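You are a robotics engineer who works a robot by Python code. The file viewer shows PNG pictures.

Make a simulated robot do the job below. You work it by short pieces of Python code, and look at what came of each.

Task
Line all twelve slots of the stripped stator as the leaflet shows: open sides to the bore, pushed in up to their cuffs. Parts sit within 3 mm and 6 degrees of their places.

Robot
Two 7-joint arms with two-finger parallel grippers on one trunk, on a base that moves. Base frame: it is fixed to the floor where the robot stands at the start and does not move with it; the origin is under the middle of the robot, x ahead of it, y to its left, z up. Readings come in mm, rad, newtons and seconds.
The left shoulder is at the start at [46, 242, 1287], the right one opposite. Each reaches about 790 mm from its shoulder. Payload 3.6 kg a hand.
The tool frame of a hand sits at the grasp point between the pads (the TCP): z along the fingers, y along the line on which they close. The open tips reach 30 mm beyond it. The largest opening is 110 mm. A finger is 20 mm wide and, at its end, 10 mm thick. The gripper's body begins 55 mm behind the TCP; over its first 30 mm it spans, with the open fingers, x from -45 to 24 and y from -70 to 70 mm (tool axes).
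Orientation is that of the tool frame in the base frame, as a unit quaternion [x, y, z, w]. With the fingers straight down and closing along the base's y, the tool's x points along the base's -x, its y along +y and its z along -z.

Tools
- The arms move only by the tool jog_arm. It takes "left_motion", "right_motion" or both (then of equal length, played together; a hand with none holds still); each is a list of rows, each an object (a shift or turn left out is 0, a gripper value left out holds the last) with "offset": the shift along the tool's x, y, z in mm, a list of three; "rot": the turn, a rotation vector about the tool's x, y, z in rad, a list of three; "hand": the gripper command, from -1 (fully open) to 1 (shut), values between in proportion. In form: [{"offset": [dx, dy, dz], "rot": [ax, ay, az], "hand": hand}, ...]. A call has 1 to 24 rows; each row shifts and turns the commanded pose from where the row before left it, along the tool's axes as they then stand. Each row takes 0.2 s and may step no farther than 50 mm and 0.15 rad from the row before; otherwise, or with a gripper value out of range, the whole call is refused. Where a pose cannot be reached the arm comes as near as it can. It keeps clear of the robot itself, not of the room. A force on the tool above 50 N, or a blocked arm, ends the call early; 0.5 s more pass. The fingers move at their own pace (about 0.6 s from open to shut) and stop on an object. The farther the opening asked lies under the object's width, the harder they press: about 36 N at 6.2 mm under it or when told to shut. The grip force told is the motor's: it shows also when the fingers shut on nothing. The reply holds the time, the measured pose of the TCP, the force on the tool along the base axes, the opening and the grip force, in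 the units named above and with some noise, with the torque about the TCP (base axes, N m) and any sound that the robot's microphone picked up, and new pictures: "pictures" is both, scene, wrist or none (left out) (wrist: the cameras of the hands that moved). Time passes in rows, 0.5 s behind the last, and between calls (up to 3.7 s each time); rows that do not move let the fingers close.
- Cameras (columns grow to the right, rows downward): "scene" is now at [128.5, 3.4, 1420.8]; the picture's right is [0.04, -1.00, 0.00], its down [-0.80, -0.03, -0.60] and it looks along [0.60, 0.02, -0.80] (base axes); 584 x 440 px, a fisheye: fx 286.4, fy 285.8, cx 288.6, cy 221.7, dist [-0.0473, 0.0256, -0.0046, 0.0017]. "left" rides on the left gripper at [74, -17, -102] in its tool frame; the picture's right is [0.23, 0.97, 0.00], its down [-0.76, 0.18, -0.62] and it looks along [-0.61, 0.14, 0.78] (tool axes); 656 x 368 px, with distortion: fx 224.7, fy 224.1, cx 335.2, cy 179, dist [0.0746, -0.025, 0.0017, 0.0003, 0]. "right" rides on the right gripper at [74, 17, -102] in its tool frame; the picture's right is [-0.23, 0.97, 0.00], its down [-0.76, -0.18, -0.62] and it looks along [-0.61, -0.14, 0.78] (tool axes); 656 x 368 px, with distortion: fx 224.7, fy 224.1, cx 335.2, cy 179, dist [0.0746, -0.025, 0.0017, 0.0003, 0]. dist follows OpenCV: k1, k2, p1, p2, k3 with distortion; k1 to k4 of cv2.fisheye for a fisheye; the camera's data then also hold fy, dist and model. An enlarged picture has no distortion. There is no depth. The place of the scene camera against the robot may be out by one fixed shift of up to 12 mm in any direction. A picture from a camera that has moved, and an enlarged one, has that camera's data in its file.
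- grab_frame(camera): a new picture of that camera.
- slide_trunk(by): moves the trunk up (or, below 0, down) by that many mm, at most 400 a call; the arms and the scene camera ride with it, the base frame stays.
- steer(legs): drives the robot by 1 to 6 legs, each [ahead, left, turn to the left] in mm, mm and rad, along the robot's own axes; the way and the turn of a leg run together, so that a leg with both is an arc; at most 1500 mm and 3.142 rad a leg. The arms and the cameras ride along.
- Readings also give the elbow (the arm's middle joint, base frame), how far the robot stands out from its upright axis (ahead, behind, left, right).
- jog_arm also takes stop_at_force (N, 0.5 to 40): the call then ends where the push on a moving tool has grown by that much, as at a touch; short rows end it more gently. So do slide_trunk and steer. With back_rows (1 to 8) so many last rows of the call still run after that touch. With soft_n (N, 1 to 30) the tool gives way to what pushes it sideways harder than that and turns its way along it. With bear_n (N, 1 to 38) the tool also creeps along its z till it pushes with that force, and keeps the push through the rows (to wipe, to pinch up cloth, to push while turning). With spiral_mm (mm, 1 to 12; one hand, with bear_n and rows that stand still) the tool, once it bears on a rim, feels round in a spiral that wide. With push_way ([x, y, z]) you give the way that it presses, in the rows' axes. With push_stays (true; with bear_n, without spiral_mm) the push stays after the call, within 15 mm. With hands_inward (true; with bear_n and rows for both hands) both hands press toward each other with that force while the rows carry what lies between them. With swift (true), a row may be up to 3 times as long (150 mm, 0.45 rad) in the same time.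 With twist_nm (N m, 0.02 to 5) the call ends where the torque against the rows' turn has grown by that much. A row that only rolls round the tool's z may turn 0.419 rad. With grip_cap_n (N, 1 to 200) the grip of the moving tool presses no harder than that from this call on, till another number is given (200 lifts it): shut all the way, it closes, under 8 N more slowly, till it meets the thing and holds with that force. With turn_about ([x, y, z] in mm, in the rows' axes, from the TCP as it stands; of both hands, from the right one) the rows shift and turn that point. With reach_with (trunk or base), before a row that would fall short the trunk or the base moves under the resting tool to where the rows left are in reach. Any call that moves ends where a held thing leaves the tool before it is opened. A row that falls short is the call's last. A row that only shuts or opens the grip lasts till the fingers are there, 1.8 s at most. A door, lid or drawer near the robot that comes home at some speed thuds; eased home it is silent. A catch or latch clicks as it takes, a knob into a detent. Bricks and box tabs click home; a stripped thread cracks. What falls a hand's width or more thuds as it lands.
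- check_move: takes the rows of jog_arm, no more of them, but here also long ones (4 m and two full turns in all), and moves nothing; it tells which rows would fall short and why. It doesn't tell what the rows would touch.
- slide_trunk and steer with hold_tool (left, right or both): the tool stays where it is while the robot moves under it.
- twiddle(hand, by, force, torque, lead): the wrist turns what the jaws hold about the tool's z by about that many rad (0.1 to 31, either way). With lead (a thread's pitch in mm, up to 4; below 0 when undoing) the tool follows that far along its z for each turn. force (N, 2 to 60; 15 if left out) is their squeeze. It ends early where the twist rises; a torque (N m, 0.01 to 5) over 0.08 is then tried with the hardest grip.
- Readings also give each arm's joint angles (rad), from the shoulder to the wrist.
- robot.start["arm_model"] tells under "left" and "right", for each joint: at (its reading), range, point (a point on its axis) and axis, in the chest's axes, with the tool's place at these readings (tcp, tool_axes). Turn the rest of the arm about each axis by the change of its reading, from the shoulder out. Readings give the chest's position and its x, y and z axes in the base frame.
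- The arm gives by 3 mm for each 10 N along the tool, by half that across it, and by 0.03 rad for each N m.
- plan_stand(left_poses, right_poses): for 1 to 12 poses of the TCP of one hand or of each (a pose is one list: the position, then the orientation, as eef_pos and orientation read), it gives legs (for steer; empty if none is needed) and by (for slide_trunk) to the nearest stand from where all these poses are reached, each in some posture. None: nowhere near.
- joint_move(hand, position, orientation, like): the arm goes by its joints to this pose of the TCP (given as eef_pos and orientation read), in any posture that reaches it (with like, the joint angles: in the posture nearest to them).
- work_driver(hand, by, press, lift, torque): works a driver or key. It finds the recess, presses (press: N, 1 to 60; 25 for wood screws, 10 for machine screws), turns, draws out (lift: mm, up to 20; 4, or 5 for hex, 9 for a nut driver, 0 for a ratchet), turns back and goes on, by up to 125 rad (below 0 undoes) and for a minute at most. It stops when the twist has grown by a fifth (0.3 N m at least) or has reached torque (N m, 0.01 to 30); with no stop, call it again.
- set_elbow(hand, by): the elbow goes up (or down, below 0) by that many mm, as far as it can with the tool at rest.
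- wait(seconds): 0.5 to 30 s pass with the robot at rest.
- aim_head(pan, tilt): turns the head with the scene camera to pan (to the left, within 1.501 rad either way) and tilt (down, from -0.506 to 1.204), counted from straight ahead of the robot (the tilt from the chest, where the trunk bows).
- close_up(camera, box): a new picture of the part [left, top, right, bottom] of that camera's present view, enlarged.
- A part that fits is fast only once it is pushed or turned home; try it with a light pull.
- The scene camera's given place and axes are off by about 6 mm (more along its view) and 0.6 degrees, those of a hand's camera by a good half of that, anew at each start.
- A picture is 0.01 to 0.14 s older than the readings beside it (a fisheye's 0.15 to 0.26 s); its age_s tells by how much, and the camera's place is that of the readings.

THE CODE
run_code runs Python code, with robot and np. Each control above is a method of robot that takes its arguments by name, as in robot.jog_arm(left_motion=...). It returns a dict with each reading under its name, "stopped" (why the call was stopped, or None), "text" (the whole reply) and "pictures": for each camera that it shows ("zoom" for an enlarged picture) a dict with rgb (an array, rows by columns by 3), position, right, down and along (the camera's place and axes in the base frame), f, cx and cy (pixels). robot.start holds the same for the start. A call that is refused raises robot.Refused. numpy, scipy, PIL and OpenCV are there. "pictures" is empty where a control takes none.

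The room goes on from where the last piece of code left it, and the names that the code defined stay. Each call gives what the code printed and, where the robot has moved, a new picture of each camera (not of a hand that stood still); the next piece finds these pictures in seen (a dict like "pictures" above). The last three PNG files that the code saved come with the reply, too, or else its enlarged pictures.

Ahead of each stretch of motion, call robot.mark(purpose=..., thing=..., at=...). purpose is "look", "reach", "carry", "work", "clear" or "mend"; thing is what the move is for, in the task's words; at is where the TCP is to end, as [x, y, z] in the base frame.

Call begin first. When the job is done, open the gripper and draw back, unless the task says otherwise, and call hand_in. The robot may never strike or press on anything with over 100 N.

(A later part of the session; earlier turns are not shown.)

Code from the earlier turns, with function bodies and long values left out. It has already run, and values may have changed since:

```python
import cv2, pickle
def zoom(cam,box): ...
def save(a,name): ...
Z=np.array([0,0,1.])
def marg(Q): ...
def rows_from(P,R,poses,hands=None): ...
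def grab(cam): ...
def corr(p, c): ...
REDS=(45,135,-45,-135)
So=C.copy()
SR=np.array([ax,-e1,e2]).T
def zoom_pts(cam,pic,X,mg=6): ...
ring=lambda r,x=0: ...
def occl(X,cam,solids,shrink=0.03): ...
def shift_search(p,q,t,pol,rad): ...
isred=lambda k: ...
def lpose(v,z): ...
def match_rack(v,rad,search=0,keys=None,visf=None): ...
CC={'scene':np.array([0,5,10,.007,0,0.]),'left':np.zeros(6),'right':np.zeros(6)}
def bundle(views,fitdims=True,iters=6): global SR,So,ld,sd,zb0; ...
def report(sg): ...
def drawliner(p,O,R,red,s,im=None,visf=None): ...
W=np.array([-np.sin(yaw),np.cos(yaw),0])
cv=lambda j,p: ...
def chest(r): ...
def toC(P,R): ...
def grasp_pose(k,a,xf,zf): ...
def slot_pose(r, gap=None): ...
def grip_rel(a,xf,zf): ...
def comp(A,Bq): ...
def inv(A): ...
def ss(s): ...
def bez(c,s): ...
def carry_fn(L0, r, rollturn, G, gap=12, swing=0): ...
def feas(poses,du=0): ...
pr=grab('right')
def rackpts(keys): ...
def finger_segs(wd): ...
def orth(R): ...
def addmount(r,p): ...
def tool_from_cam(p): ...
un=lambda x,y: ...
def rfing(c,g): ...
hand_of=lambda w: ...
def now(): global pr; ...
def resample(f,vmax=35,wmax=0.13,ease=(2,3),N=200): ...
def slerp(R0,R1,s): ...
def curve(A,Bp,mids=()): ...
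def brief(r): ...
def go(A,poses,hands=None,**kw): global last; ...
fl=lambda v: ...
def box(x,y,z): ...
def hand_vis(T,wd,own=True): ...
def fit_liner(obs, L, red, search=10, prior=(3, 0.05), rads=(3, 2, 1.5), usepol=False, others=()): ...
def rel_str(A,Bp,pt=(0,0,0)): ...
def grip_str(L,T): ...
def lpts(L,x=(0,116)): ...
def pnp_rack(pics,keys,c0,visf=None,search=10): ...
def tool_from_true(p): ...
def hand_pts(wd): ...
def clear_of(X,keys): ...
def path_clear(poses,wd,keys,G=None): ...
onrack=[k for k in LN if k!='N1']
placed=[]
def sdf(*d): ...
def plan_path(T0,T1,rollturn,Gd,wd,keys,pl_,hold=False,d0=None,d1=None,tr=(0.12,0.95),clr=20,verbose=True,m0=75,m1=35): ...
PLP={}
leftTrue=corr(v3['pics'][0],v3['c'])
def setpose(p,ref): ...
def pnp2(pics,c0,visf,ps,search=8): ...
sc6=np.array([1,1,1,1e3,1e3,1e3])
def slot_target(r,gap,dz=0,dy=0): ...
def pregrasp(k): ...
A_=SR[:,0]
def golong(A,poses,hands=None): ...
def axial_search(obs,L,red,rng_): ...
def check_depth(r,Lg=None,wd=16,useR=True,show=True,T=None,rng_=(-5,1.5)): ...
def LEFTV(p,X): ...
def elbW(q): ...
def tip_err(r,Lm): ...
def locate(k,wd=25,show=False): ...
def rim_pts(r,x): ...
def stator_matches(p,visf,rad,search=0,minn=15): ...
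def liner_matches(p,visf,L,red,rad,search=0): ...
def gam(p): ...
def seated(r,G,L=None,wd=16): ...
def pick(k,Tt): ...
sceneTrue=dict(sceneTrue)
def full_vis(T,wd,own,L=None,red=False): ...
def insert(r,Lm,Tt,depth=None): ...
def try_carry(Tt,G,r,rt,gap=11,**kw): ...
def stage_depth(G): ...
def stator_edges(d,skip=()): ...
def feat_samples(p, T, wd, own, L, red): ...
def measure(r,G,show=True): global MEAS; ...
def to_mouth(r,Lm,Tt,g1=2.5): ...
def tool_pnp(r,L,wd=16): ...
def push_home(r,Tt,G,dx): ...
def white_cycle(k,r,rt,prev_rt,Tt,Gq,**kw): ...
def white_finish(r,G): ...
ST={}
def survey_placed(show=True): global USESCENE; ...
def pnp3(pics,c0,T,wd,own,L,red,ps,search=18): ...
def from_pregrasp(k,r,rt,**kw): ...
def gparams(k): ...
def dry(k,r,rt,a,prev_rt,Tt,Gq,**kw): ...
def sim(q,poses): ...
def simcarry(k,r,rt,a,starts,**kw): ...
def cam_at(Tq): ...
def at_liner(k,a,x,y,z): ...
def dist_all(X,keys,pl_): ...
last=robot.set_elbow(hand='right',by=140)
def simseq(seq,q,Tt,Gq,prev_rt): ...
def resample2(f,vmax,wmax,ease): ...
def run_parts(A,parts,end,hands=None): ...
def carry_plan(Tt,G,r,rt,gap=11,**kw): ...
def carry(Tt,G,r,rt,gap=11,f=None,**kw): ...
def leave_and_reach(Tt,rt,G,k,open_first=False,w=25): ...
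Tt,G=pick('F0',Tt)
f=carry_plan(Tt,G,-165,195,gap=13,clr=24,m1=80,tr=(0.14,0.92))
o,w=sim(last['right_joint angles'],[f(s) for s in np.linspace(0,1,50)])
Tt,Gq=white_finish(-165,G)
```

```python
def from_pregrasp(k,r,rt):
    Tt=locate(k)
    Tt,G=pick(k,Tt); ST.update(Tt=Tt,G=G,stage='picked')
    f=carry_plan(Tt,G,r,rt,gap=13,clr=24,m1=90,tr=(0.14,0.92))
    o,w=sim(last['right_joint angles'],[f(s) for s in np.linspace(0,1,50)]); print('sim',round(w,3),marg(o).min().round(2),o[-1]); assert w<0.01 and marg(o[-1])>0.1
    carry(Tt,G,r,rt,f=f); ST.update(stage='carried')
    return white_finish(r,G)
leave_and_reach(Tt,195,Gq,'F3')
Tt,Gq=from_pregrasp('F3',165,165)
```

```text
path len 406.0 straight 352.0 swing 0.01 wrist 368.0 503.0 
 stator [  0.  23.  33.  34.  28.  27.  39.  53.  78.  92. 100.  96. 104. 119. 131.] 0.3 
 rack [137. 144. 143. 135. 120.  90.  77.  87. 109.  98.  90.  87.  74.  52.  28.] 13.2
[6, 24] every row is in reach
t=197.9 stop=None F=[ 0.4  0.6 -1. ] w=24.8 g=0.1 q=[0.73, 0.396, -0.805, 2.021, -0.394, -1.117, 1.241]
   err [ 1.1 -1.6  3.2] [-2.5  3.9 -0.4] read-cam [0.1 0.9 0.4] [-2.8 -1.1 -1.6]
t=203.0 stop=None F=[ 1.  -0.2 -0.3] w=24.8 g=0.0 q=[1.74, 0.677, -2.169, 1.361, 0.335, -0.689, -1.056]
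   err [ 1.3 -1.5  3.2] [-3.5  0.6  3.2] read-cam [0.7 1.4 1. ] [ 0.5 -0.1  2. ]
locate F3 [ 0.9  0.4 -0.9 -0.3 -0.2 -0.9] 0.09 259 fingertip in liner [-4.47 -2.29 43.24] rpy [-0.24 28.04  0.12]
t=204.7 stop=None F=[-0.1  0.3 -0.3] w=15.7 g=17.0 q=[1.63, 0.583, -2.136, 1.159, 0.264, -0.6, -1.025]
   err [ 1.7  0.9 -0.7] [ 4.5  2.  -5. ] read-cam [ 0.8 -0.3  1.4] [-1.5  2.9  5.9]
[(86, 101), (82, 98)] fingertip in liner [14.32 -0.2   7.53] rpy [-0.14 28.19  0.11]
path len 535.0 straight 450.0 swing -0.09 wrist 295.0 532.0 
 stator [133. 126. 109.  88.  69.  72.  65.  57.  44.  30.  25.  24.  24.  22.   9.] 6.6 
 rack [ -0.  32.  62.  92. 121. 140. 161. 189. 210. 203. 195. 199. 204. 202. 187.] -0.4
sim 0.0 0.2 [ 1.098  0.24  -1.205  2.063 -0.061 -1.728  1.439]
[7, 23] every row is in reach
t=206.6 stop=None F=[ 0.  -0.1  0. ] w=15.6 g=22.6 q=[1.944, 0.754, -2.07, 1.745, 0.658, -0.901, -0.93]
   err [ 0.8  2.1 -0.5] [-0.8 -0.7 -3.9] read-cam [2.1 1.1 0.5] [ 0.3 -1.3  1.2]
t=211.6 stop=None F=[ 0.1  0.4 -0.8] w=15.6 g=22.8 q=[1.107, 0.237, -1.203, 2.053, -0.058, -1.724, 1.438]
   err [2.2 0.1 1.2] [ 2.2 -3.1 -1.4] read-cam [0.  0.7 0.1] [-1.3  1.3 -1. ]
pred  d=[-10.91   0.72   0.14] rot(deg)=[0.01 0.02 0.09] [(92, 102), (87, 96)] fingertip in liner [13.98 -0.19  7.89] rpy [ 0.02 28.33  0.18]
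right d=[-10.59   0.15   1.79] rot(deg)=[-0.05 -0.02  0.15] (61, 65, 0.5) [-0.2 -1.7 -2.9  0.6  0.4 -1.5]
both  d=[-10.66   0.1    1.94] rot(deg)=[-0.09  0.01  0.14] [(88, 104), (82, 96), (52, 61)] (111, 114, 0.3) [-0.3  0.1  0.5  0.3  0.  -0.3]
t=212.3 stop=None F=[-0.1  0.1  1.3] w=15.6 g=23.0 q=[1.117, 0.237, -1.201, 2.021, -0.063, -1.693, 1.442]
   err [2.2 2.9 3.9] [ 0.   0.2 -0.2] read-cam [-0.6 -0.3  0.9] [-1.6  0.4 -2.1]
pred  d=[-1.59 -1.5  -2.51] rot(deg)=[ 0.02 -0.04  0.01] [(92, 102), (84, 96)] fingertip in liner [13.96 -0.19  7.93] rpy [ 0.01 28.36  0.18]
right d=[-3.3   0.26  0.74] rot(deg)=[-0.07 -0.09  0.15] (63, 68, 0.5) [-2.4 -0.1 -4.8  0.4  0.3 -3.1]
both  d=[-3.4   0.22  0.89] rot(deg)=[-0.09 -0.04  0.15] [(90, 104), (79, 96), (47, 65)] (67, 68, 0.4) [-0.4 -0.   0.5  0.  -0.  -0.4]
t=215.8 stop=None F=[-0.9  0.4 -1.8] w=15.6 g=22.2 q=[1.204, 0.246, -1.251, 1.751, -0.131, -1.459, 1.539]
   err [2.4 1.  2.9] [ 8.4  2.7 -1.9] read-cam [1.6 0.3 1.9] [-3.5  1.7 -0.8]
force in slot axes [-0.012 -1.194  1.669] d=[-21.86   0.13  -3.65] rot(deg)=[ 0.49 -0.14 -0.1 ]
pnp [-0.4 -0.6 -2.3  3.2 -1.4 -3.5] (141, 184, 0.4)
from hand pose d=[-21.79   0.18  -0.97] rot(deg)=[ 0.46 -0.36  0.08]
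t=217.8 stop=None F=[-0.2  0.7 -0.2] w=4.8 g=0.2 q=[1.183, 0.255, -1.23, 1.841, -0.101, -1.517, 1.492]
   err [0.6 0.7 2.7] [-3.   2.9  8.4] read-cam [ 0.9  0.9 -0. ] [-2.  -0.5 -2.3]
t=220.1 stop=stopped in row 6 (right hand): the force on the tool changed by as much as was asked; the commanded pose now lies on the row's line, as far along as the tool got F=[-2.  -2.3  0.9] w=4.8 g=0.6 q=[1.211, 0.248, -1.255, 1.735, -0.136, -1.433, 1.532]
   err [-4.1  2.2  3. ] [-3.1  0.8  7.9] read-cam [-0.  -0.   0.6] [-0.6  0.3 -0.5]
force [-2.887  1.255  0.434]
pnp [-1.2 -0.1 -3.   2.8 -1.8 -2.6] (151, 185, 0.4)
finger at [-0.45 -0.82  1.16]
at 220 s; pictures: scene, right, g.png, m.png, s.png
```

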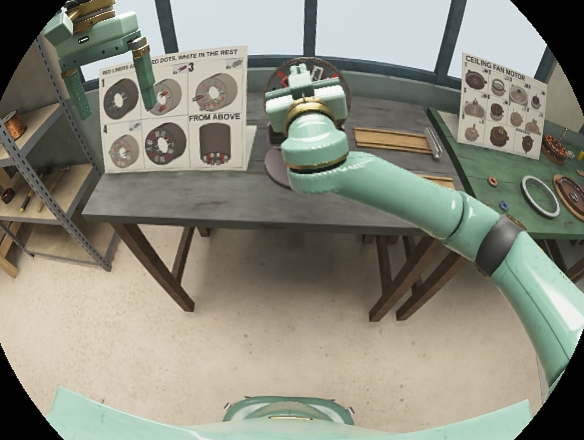

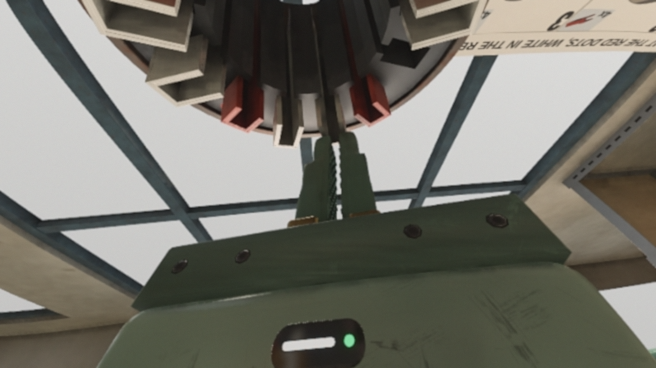

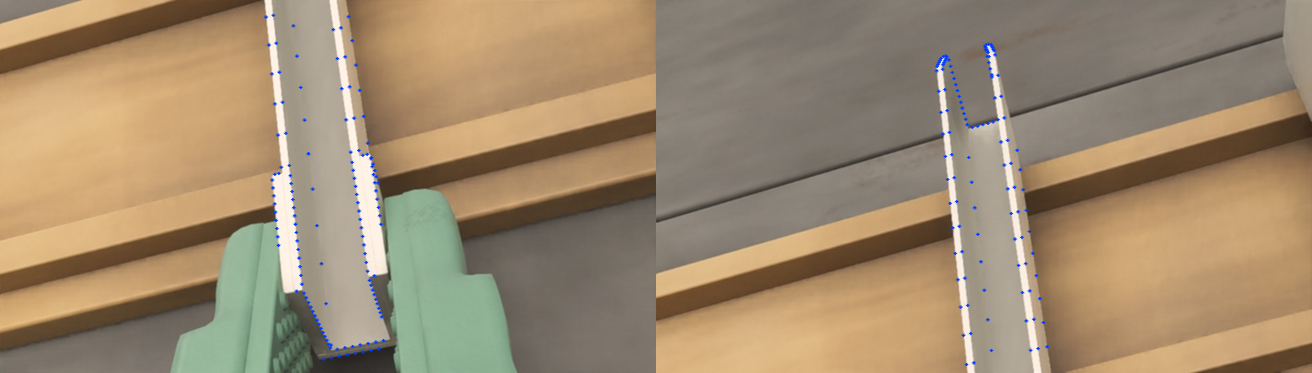

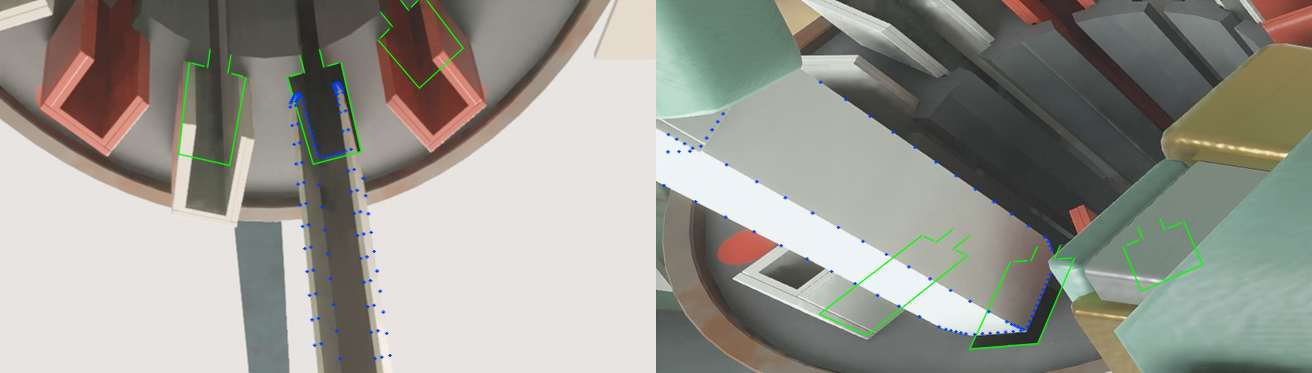

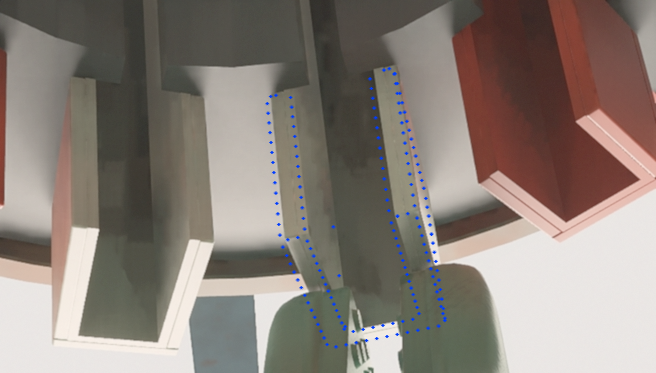

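```python
Tp,d,Gp=pregrasp('F5'); f=plan_path(Tt,Tp,-165,Gq,25,onrack,placed,d0=-SR[:,0],d1=d,m0=90,m1=35,tr=(0.12,0.92),clr=24,verbose=False)
o,w=sim(last['right_joint angles'],[f(s) for s in np.linspace(0,1,50)]+[Gp]); print(w,o[::10].round(2)); assert w<0.01
leave_and_reach(Tt,165,Gq,'F5')
Tt,Gq=from_pregrasp('F5',105,105)
```

```text
1.3167280787157607e-05 [[ 1.2   0.25 -1.26  1.75 -0.14 -1.44  1.53]
 [ 1.16  0.48 -1.27  2.01 -0.12 -1.46  1.47]
 [ 1.46  0.94 -1.63  2.02 -0.28 -0.81  1.  ]
 [ 2.07  0.93 -2.33  1.81 -0.15 -0.41  0.09]
 [ 2.08  0.77 -2.54  1.59  0.14 -0.55 -0.67]
 [ 1.7   0.65 -2.36  1.06 -0.17 -0.36 -0.62]]
path len 490.0 straight 443.0 swing 0.0 wrist 359.0 519.0 
 stator [  0.  23.  33.  34.  27.  27.  41.  71.  95. 124. 134. 149. 172. 196. 213.] 0.5 
 rack [128. 135. 133. 123. 107.  96. 102. 112. 114.  98.  91.  88.  74.  50.  27.] 13.2
[6, 21] every row is in reach
t=221.8 stop=None F=[-0.9  0.  -0.7] w=25.2 g=0.0 q=[1.267, 0.712, -1.405, 2.056, -0.154, -1.211, 1.323]
   err [1.9 1.5 3.2] [ 1.7 -1.5 -4.1] read-cam [-0.2 -0.5  2.5] [-2.9 -1.9  1.9]
t=226.5 stop=None F=[0.3 0.2 0.4] w=25.2 g=0.1 q=[1.709, 0.794, -2.154, 1.236, 0.133, -0.41, -1.091]
   err [ 3.3 -0.7  2.5] [ 3.  -5.1  3.5] read-cam [1.4 2.1 1.7] [ 0.8  1.1 -1.7]
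locate F5 [-1.3  0.7 -0.6 -0.5 -0.3  1.5] 0.09 145 fingertip in liner [-2.39  0.7  42.75] rpy [ 0.26 27.74  0.26]
t=228.2 stop=None F=[-0.1  0.8  1.3] w=15.4 g=17.8 q=[1.574, 0.71, -2.068, 1.044, 0.023, -0.337, -1.052]
   err [-0.9 -0.6 -0.5] [-0.8 -2.7 -1.7] read-cam [1.6 1.4 2.2] [-2.1  0.  -0.5]
[(80, 98), (85, 97)] fingertip in liner [13.78 -0.21  9.74] rpy [-0.41 27.87 -0.27]
path len 620.0 straight 528.0 swing -0.51 wrist 291.0 548.0 
 stator [217. 208. 185. 152. 121. 111.  92.  70.  43.  24.  25.  30.  29.  24.   9.] 6.6 
 rack [ -3.  26.  56.  83. 104. 120. 127. 134. 140. 158. 171. 182. 192. 197. 194.] -2.9
sim 0.0 0.18 [ 1.761  0.411 -1.735  2.133  0.509 -1.468  0.895]
[24] every row is in reach
t=233.4 stop=None F=[ 0.2  0.4 -0.7] w=15.3 g=22.7 q=[1.709, 0.414, -1.679, 2.121, 0.508, -1.468, 0.833]
   err [ 0.2  0.6 -1.3] [-4.2 -0.5 -0.8] read-cam [ 1.5 -0.4  1.2] [0.7 2.2 0.8]
pred  d=[-11.93  -0.95   2.2 ] rot(deg)=[-0.66 -0.16  0.09] [(82, 99), (87, 96)] fingertip in liner [13.52 -0.21 10.05] rpy [ 0.09 27.92 -0.07]
right d=[-11.25  -1.24   2.18] rot(deg)=[-0.6  -0.15 -0.02] (53, 66, 0.3) [-0.5 -1.4 -1.2  0.1 -0.   2.2]
both  d=[-10.95  -1.21   1.98] rot(deg)=[-0.68 -0.38 -0.01] [(71, 99), (87, 96), (46, 81)] (53, 56, 0.3) [-0.3  0.1  0.  -0.   0.2 -0.3]
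t=234.1 stop=None F=[-0.2  0.2  0.4] w=15.3 g=22.4 q=[1.703, 0.414, -1.679, 2.089, 0.482, -1.426, 0.829]
   err [1.4 2.  0.6] [3.6 3.2 0.1] read-cam [-0.4 -0.3  2.1] [-2.6 -3.4  0.3]
pred  d=[-1.22  0.22  0.21] rot(deg)=[ 0.19 -0.02 -0.21] [(84, 99), (87, 96)] fingertip in liner [13.51 -0.22 10.1 ] rpy [ 0.09 27.96 -0.06]
right d=[-3.36 -0.59  1.35] rot(deg)=[ 0.18 -0.02 -0.22] (40, 56, 0.3) [ 0.3  0.6 -3.5  0.   0.2  0. ]
both  d=[-3.06 -0.56  1.17] rot(deg)=[ 0.17 -0.26 -0.21] [(77, 99), (89, 97), (44, 79)] (55, 56, 0.3) [-0.3  0.   0.1  0.1  0.3 -0.3]
t=237.8 stop=None F=[-0.8 -0.5 -1.1] w=15.3 g=22.8 q=[1.688, 0.386, -1.726, 1.82, 0.323, -1.119, 0.761]
   err [-0.   0.9  2. ] [ 3.6 -4.5  7.4] read-cam [-0.2  1.8  1.1] [-2.5 -1.1 -0.7]
force in slot axes [-0.499 -1.269  0.49 ] d=[-23.58   1.65  -1.46] rot(deg)=[0.05 0.52 0.13]
pnp [ 0.7 -0.5 -1.8 -0.   1.3 -1.3] (102, 124, 0.4)
from hand pose d=[-23.91   0.51   0.11] rot(deg)=[-0.05  0.52  0.17]
t=239.7 stop=None F=[-0.3 -0.7  0.3] w=4.9 g=0.0 q=[1.7, 0.382, -1.717, 1.902, 0.38, -1.23, 0.791]
   err [0.9 3.  0.8] [ 2.1 -3.7 -2.1] read-cam [-0.2 -0.2  2.3] [-2.5 -0.8  0.1]
t=241.9 stop=stopped in row 5 (right hand): the force on the tool changed by as much as was asked; the commanded pose now lies on the row's line, as far along as the tool got F=[-1.8 -1.5  2.3] w=4.9 g=0.3 q=[1.682, 0.365, -1.724, 1.792, 0.325, -1.122, 0.763]
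   err [-6.6  1.7  2.2] [ 3.1 -5.1 -0.3] read-cam [2.9 0.9 0.3] [-3.4  2.2  0.3]
force [-2.898  1.517  0.284]
pnp [ 0.2 -2.  -1.1  1.1  1.7 -0.3] (99, 123, 0.4)
finger at [-0.46 -1.58  0.19]
at 242 s; pictures: scene, right, g.png, m.png, s.png
```

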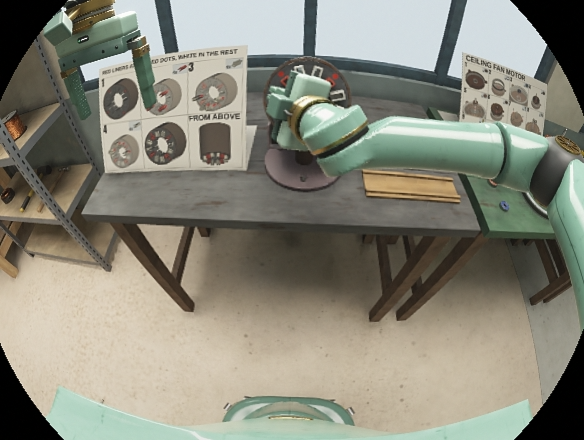

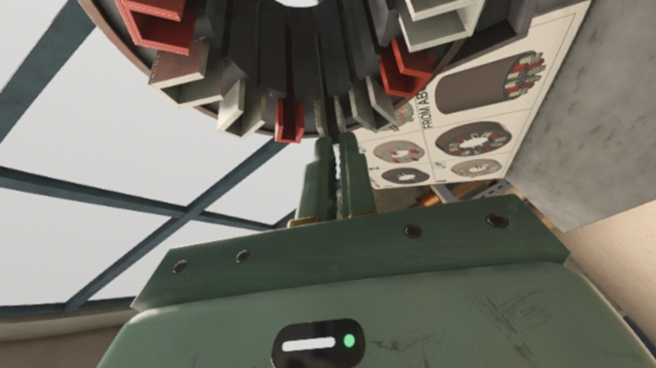

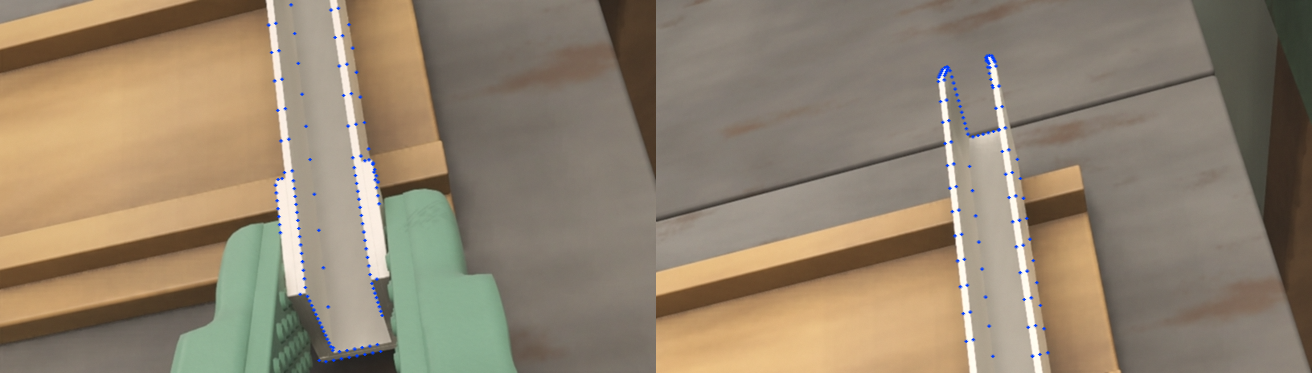

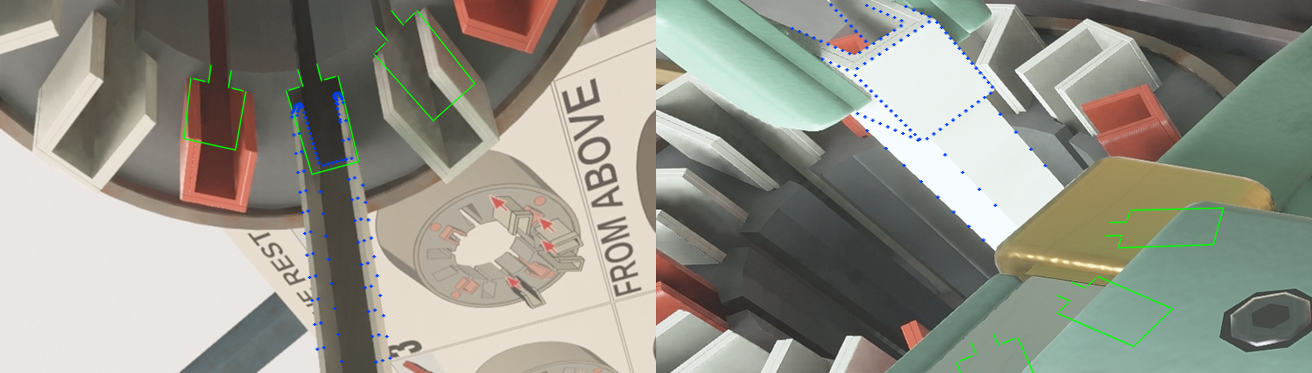

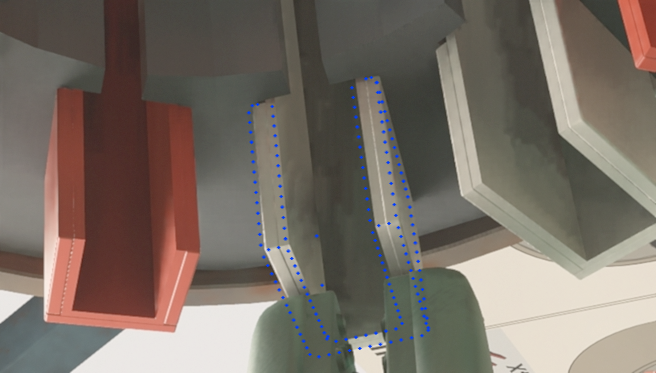

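```python
Te=(Tt[0]-A_*80-W*225-Z*70,Tt[1]); f=curve(Tt,Te,[Tt[0]-A_*65,Tt[0]-A_*85-W*70-Z*15]); poses=resample(f,vmax=40,ease=(2,3))
print([round(float(dist_all(hand_pts(110 if i>1 else 5)@p_[1].T+p_[0],[],placed)[0].min())) for i,p_ in enumerate(poses)])
o,w=sim(last['right_joint angles'],poses); print(w,marg(o).min())
robot.mark(purpose='clear',thing='lined stator',at=fl(Te[0]))
T=run_parts(Tt,[poses],Te,-1.0)
USESCENE=True; cams=[]; c0=CC['right']+[-0.5,-0.8,-1.5,0,0,0]; RX=np.vstack([ring(84),ring(72,-24)])@SR.T+So
for cam,ref in (('scene',sceneTrue),('left',leftTrue),('right',corr(pr,c0))):
    p=setpose(grab(cam),ref); z=gam(setpose(zoom_pts(cam,p,RX,2),ref)); own=cam=='right'
    c,il=pnp3([z],np.zeros(6),T,110,own,None,False,(1.5,0.002) if own else (0.2,0.0004),search=14 if own else 3); cams.append((cam,p,ref,c,corr(z,c))); print(cam,(c*sc6).round(1),il)
for r_ in sorted(placed):
    red=r_ in REDS; placed.remove(r_)
    try:
        L=slot_pose(r_); obs=[]; nm=[]
        for cam,p,ref,c,_ in cams:
            vf=lambda p,X,f=full_vis(T,110,cam=='right'): f(p,X)&((X-So)@SR[:,0]<0.5)
            if vf(ref,lpts(L,(0,10,20))).mean()>0.25: obs.append((corr(gam(setpose(zoom_pts(cam,p,lpts(L,(0,22)),6),ref)),c),vf)); nm.append(cam)
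        res=[fit_liner(obs,(PLP[r_][0]+L[1][:,0]*d_,L[1]),red,search=0,prior=(0.5,0.01),rads=(4,2.5,1.5)) for d_ in (0,-1.5,-3)]
        Lb,inf=max(res,key=lambda a:sum(i[0]/i[1] for i in a[1])); print(r_,rel_str(L,Lb,(11,0,7)),nm,inf)
    finally: placed.append(r_)
for i,cm in enumerate(cams): save(cv2.resize(cm[4]['rgb'],None,fx=1.5,fy=1.5,interpolation=cv2.INTER_CUBIC),f'v{i}.png')
```

```text
[12, 35, 56, 65, 68, 76, 85, 93, 99, 102]
4.446513308644098e-05 0.23300233424452577
[10] every row is in reach
t=244.9 stop=None F=[ 0.1 -0.1  0.1] w=109.6 g=0.1 q=[1.597, 1.143, -1.822, 2.253, -0.113, -0.785, 0.773]
   err [0.2 2.7 4.2] [-1.8  0.2 -0.5] read-cam [1.2 1.  1.5] [-0.9  0.4 -0.5]
scene [ 0.2 -0.1  0.5 -0.   0.   0.2] (43, 74, 0.3)
left [-0.3 -0.   0.  -0.   0.2 -0.1] (43, 44, 0.3)
right [ 1.1 -0.5 -0.5  2.  -0.5 -0.4] (34, 34, 0.4)
-165 d=[0.04 0.28 0.4 ] rot(deg)=[-0.07  0.16  0.47] ['scene', 'left', 'right'] [(60, 105), (49, 85), (43, 76)]
-135 d=[-0.04  0.55  0.41] rot(deg)=[0.07 0.04 0.36] ['scene', 'left', 'right'] [(61, 78), (50, 78), (43, 67)]
-105 d=[0.02 0.31 0.53] rot(deg)=[-0.27 -0.08  0.17] ['scene', 'left', 'right'] [(52, 114), (52, 102), (72, 99)]
-75 d=[ 0.08  0.39 -0.46] rot(deg)=[-0.08  0.2   0.2 ] ['scene', 'left', 'right'] [(76, 114), (71, 114), (71, 100)]
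-45 d=[-0.01  0.45 -0.42] rot(deg)=[ 0.34 -0.08 -0.04] ['scene', 'left', 'right'] [(75, 97), (47, 97), (60, 82)]
-15 d=[ 0.07  0.45 -0.46] rot(deg)=[ 0.06  0.1  -0.26] ['scene', 'left', 'right'] [(86, 115), (67, 103), (43, 87)]
15 d=[ 0.13 -0.2  -0.42] rot(deg)=[-0.05 -0.19 -0.7 ] ['scene', 'left', 'right'] [(76, 114), (53, 96), (20, 72)]
45 d=[ 0.11 -0.54 -0.41] rot(deg)=[-0.18 -0.38 -0.53] ['scene', 'left', 'right'] [(76, 97), (30, 61), (54, 74)]
75 d=[-0.06 -0.51 -0.01] rot(deg)=[-0.01 -0.14 -0.06] ['scene', 'right'] [(83, 114), (69, 101)]
105 d=[ 0.01 -0.51  0.31] rot(deg)=[-0.02  0.05 -0.07] ['scene', 'right'] [(66, 113), (83, 114)]
135 d=[-0.15 -0.45  0.57] rot(deg)=[0.23 0.18 0.05] ['scene', 'right'] [(66, 88), (60, 90)]
165 d=[ 0.01 -0.46  0.43] rot(deg)=[0.13 0.04 0.18] ['scene', 'left', 'right'] [(74, 105), (50, 93), (51, 96)]
at 245 s; pictures: scene, right, v0.png, v1.png, v2.png
```

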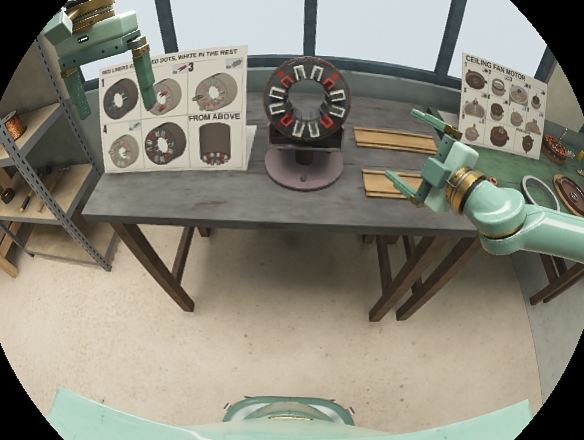

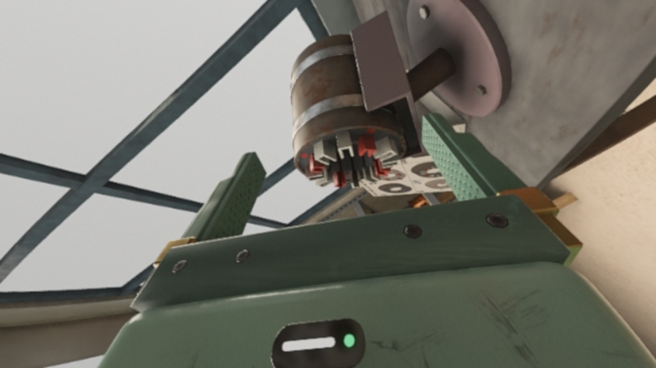

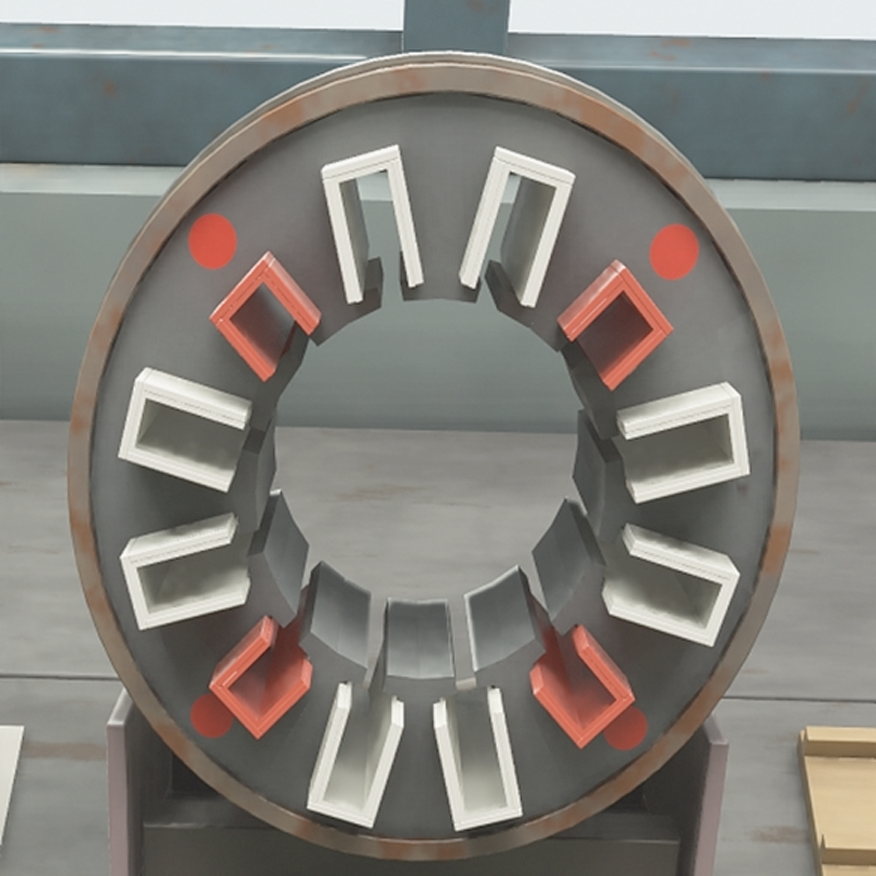

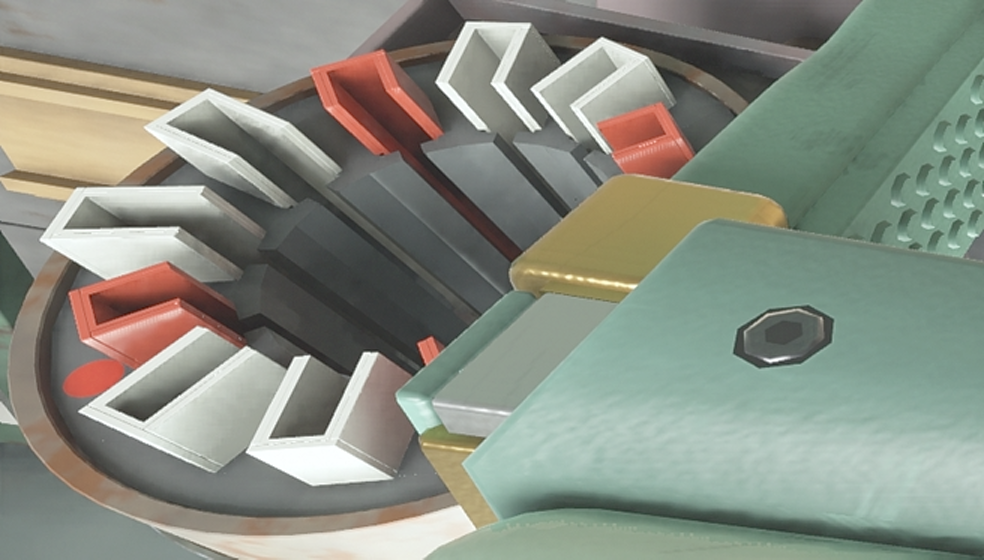

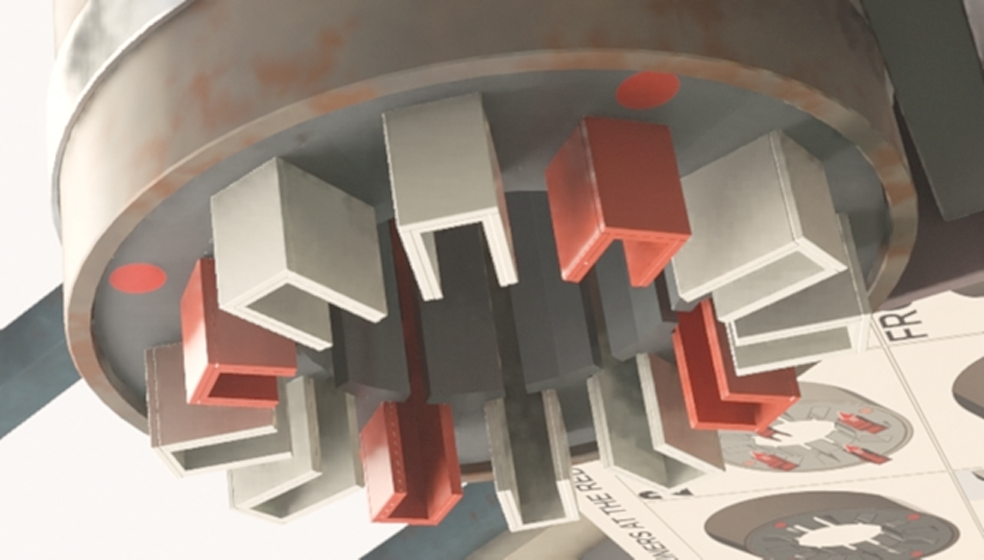

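Request:
hand_in()

```text
Handed in.
```

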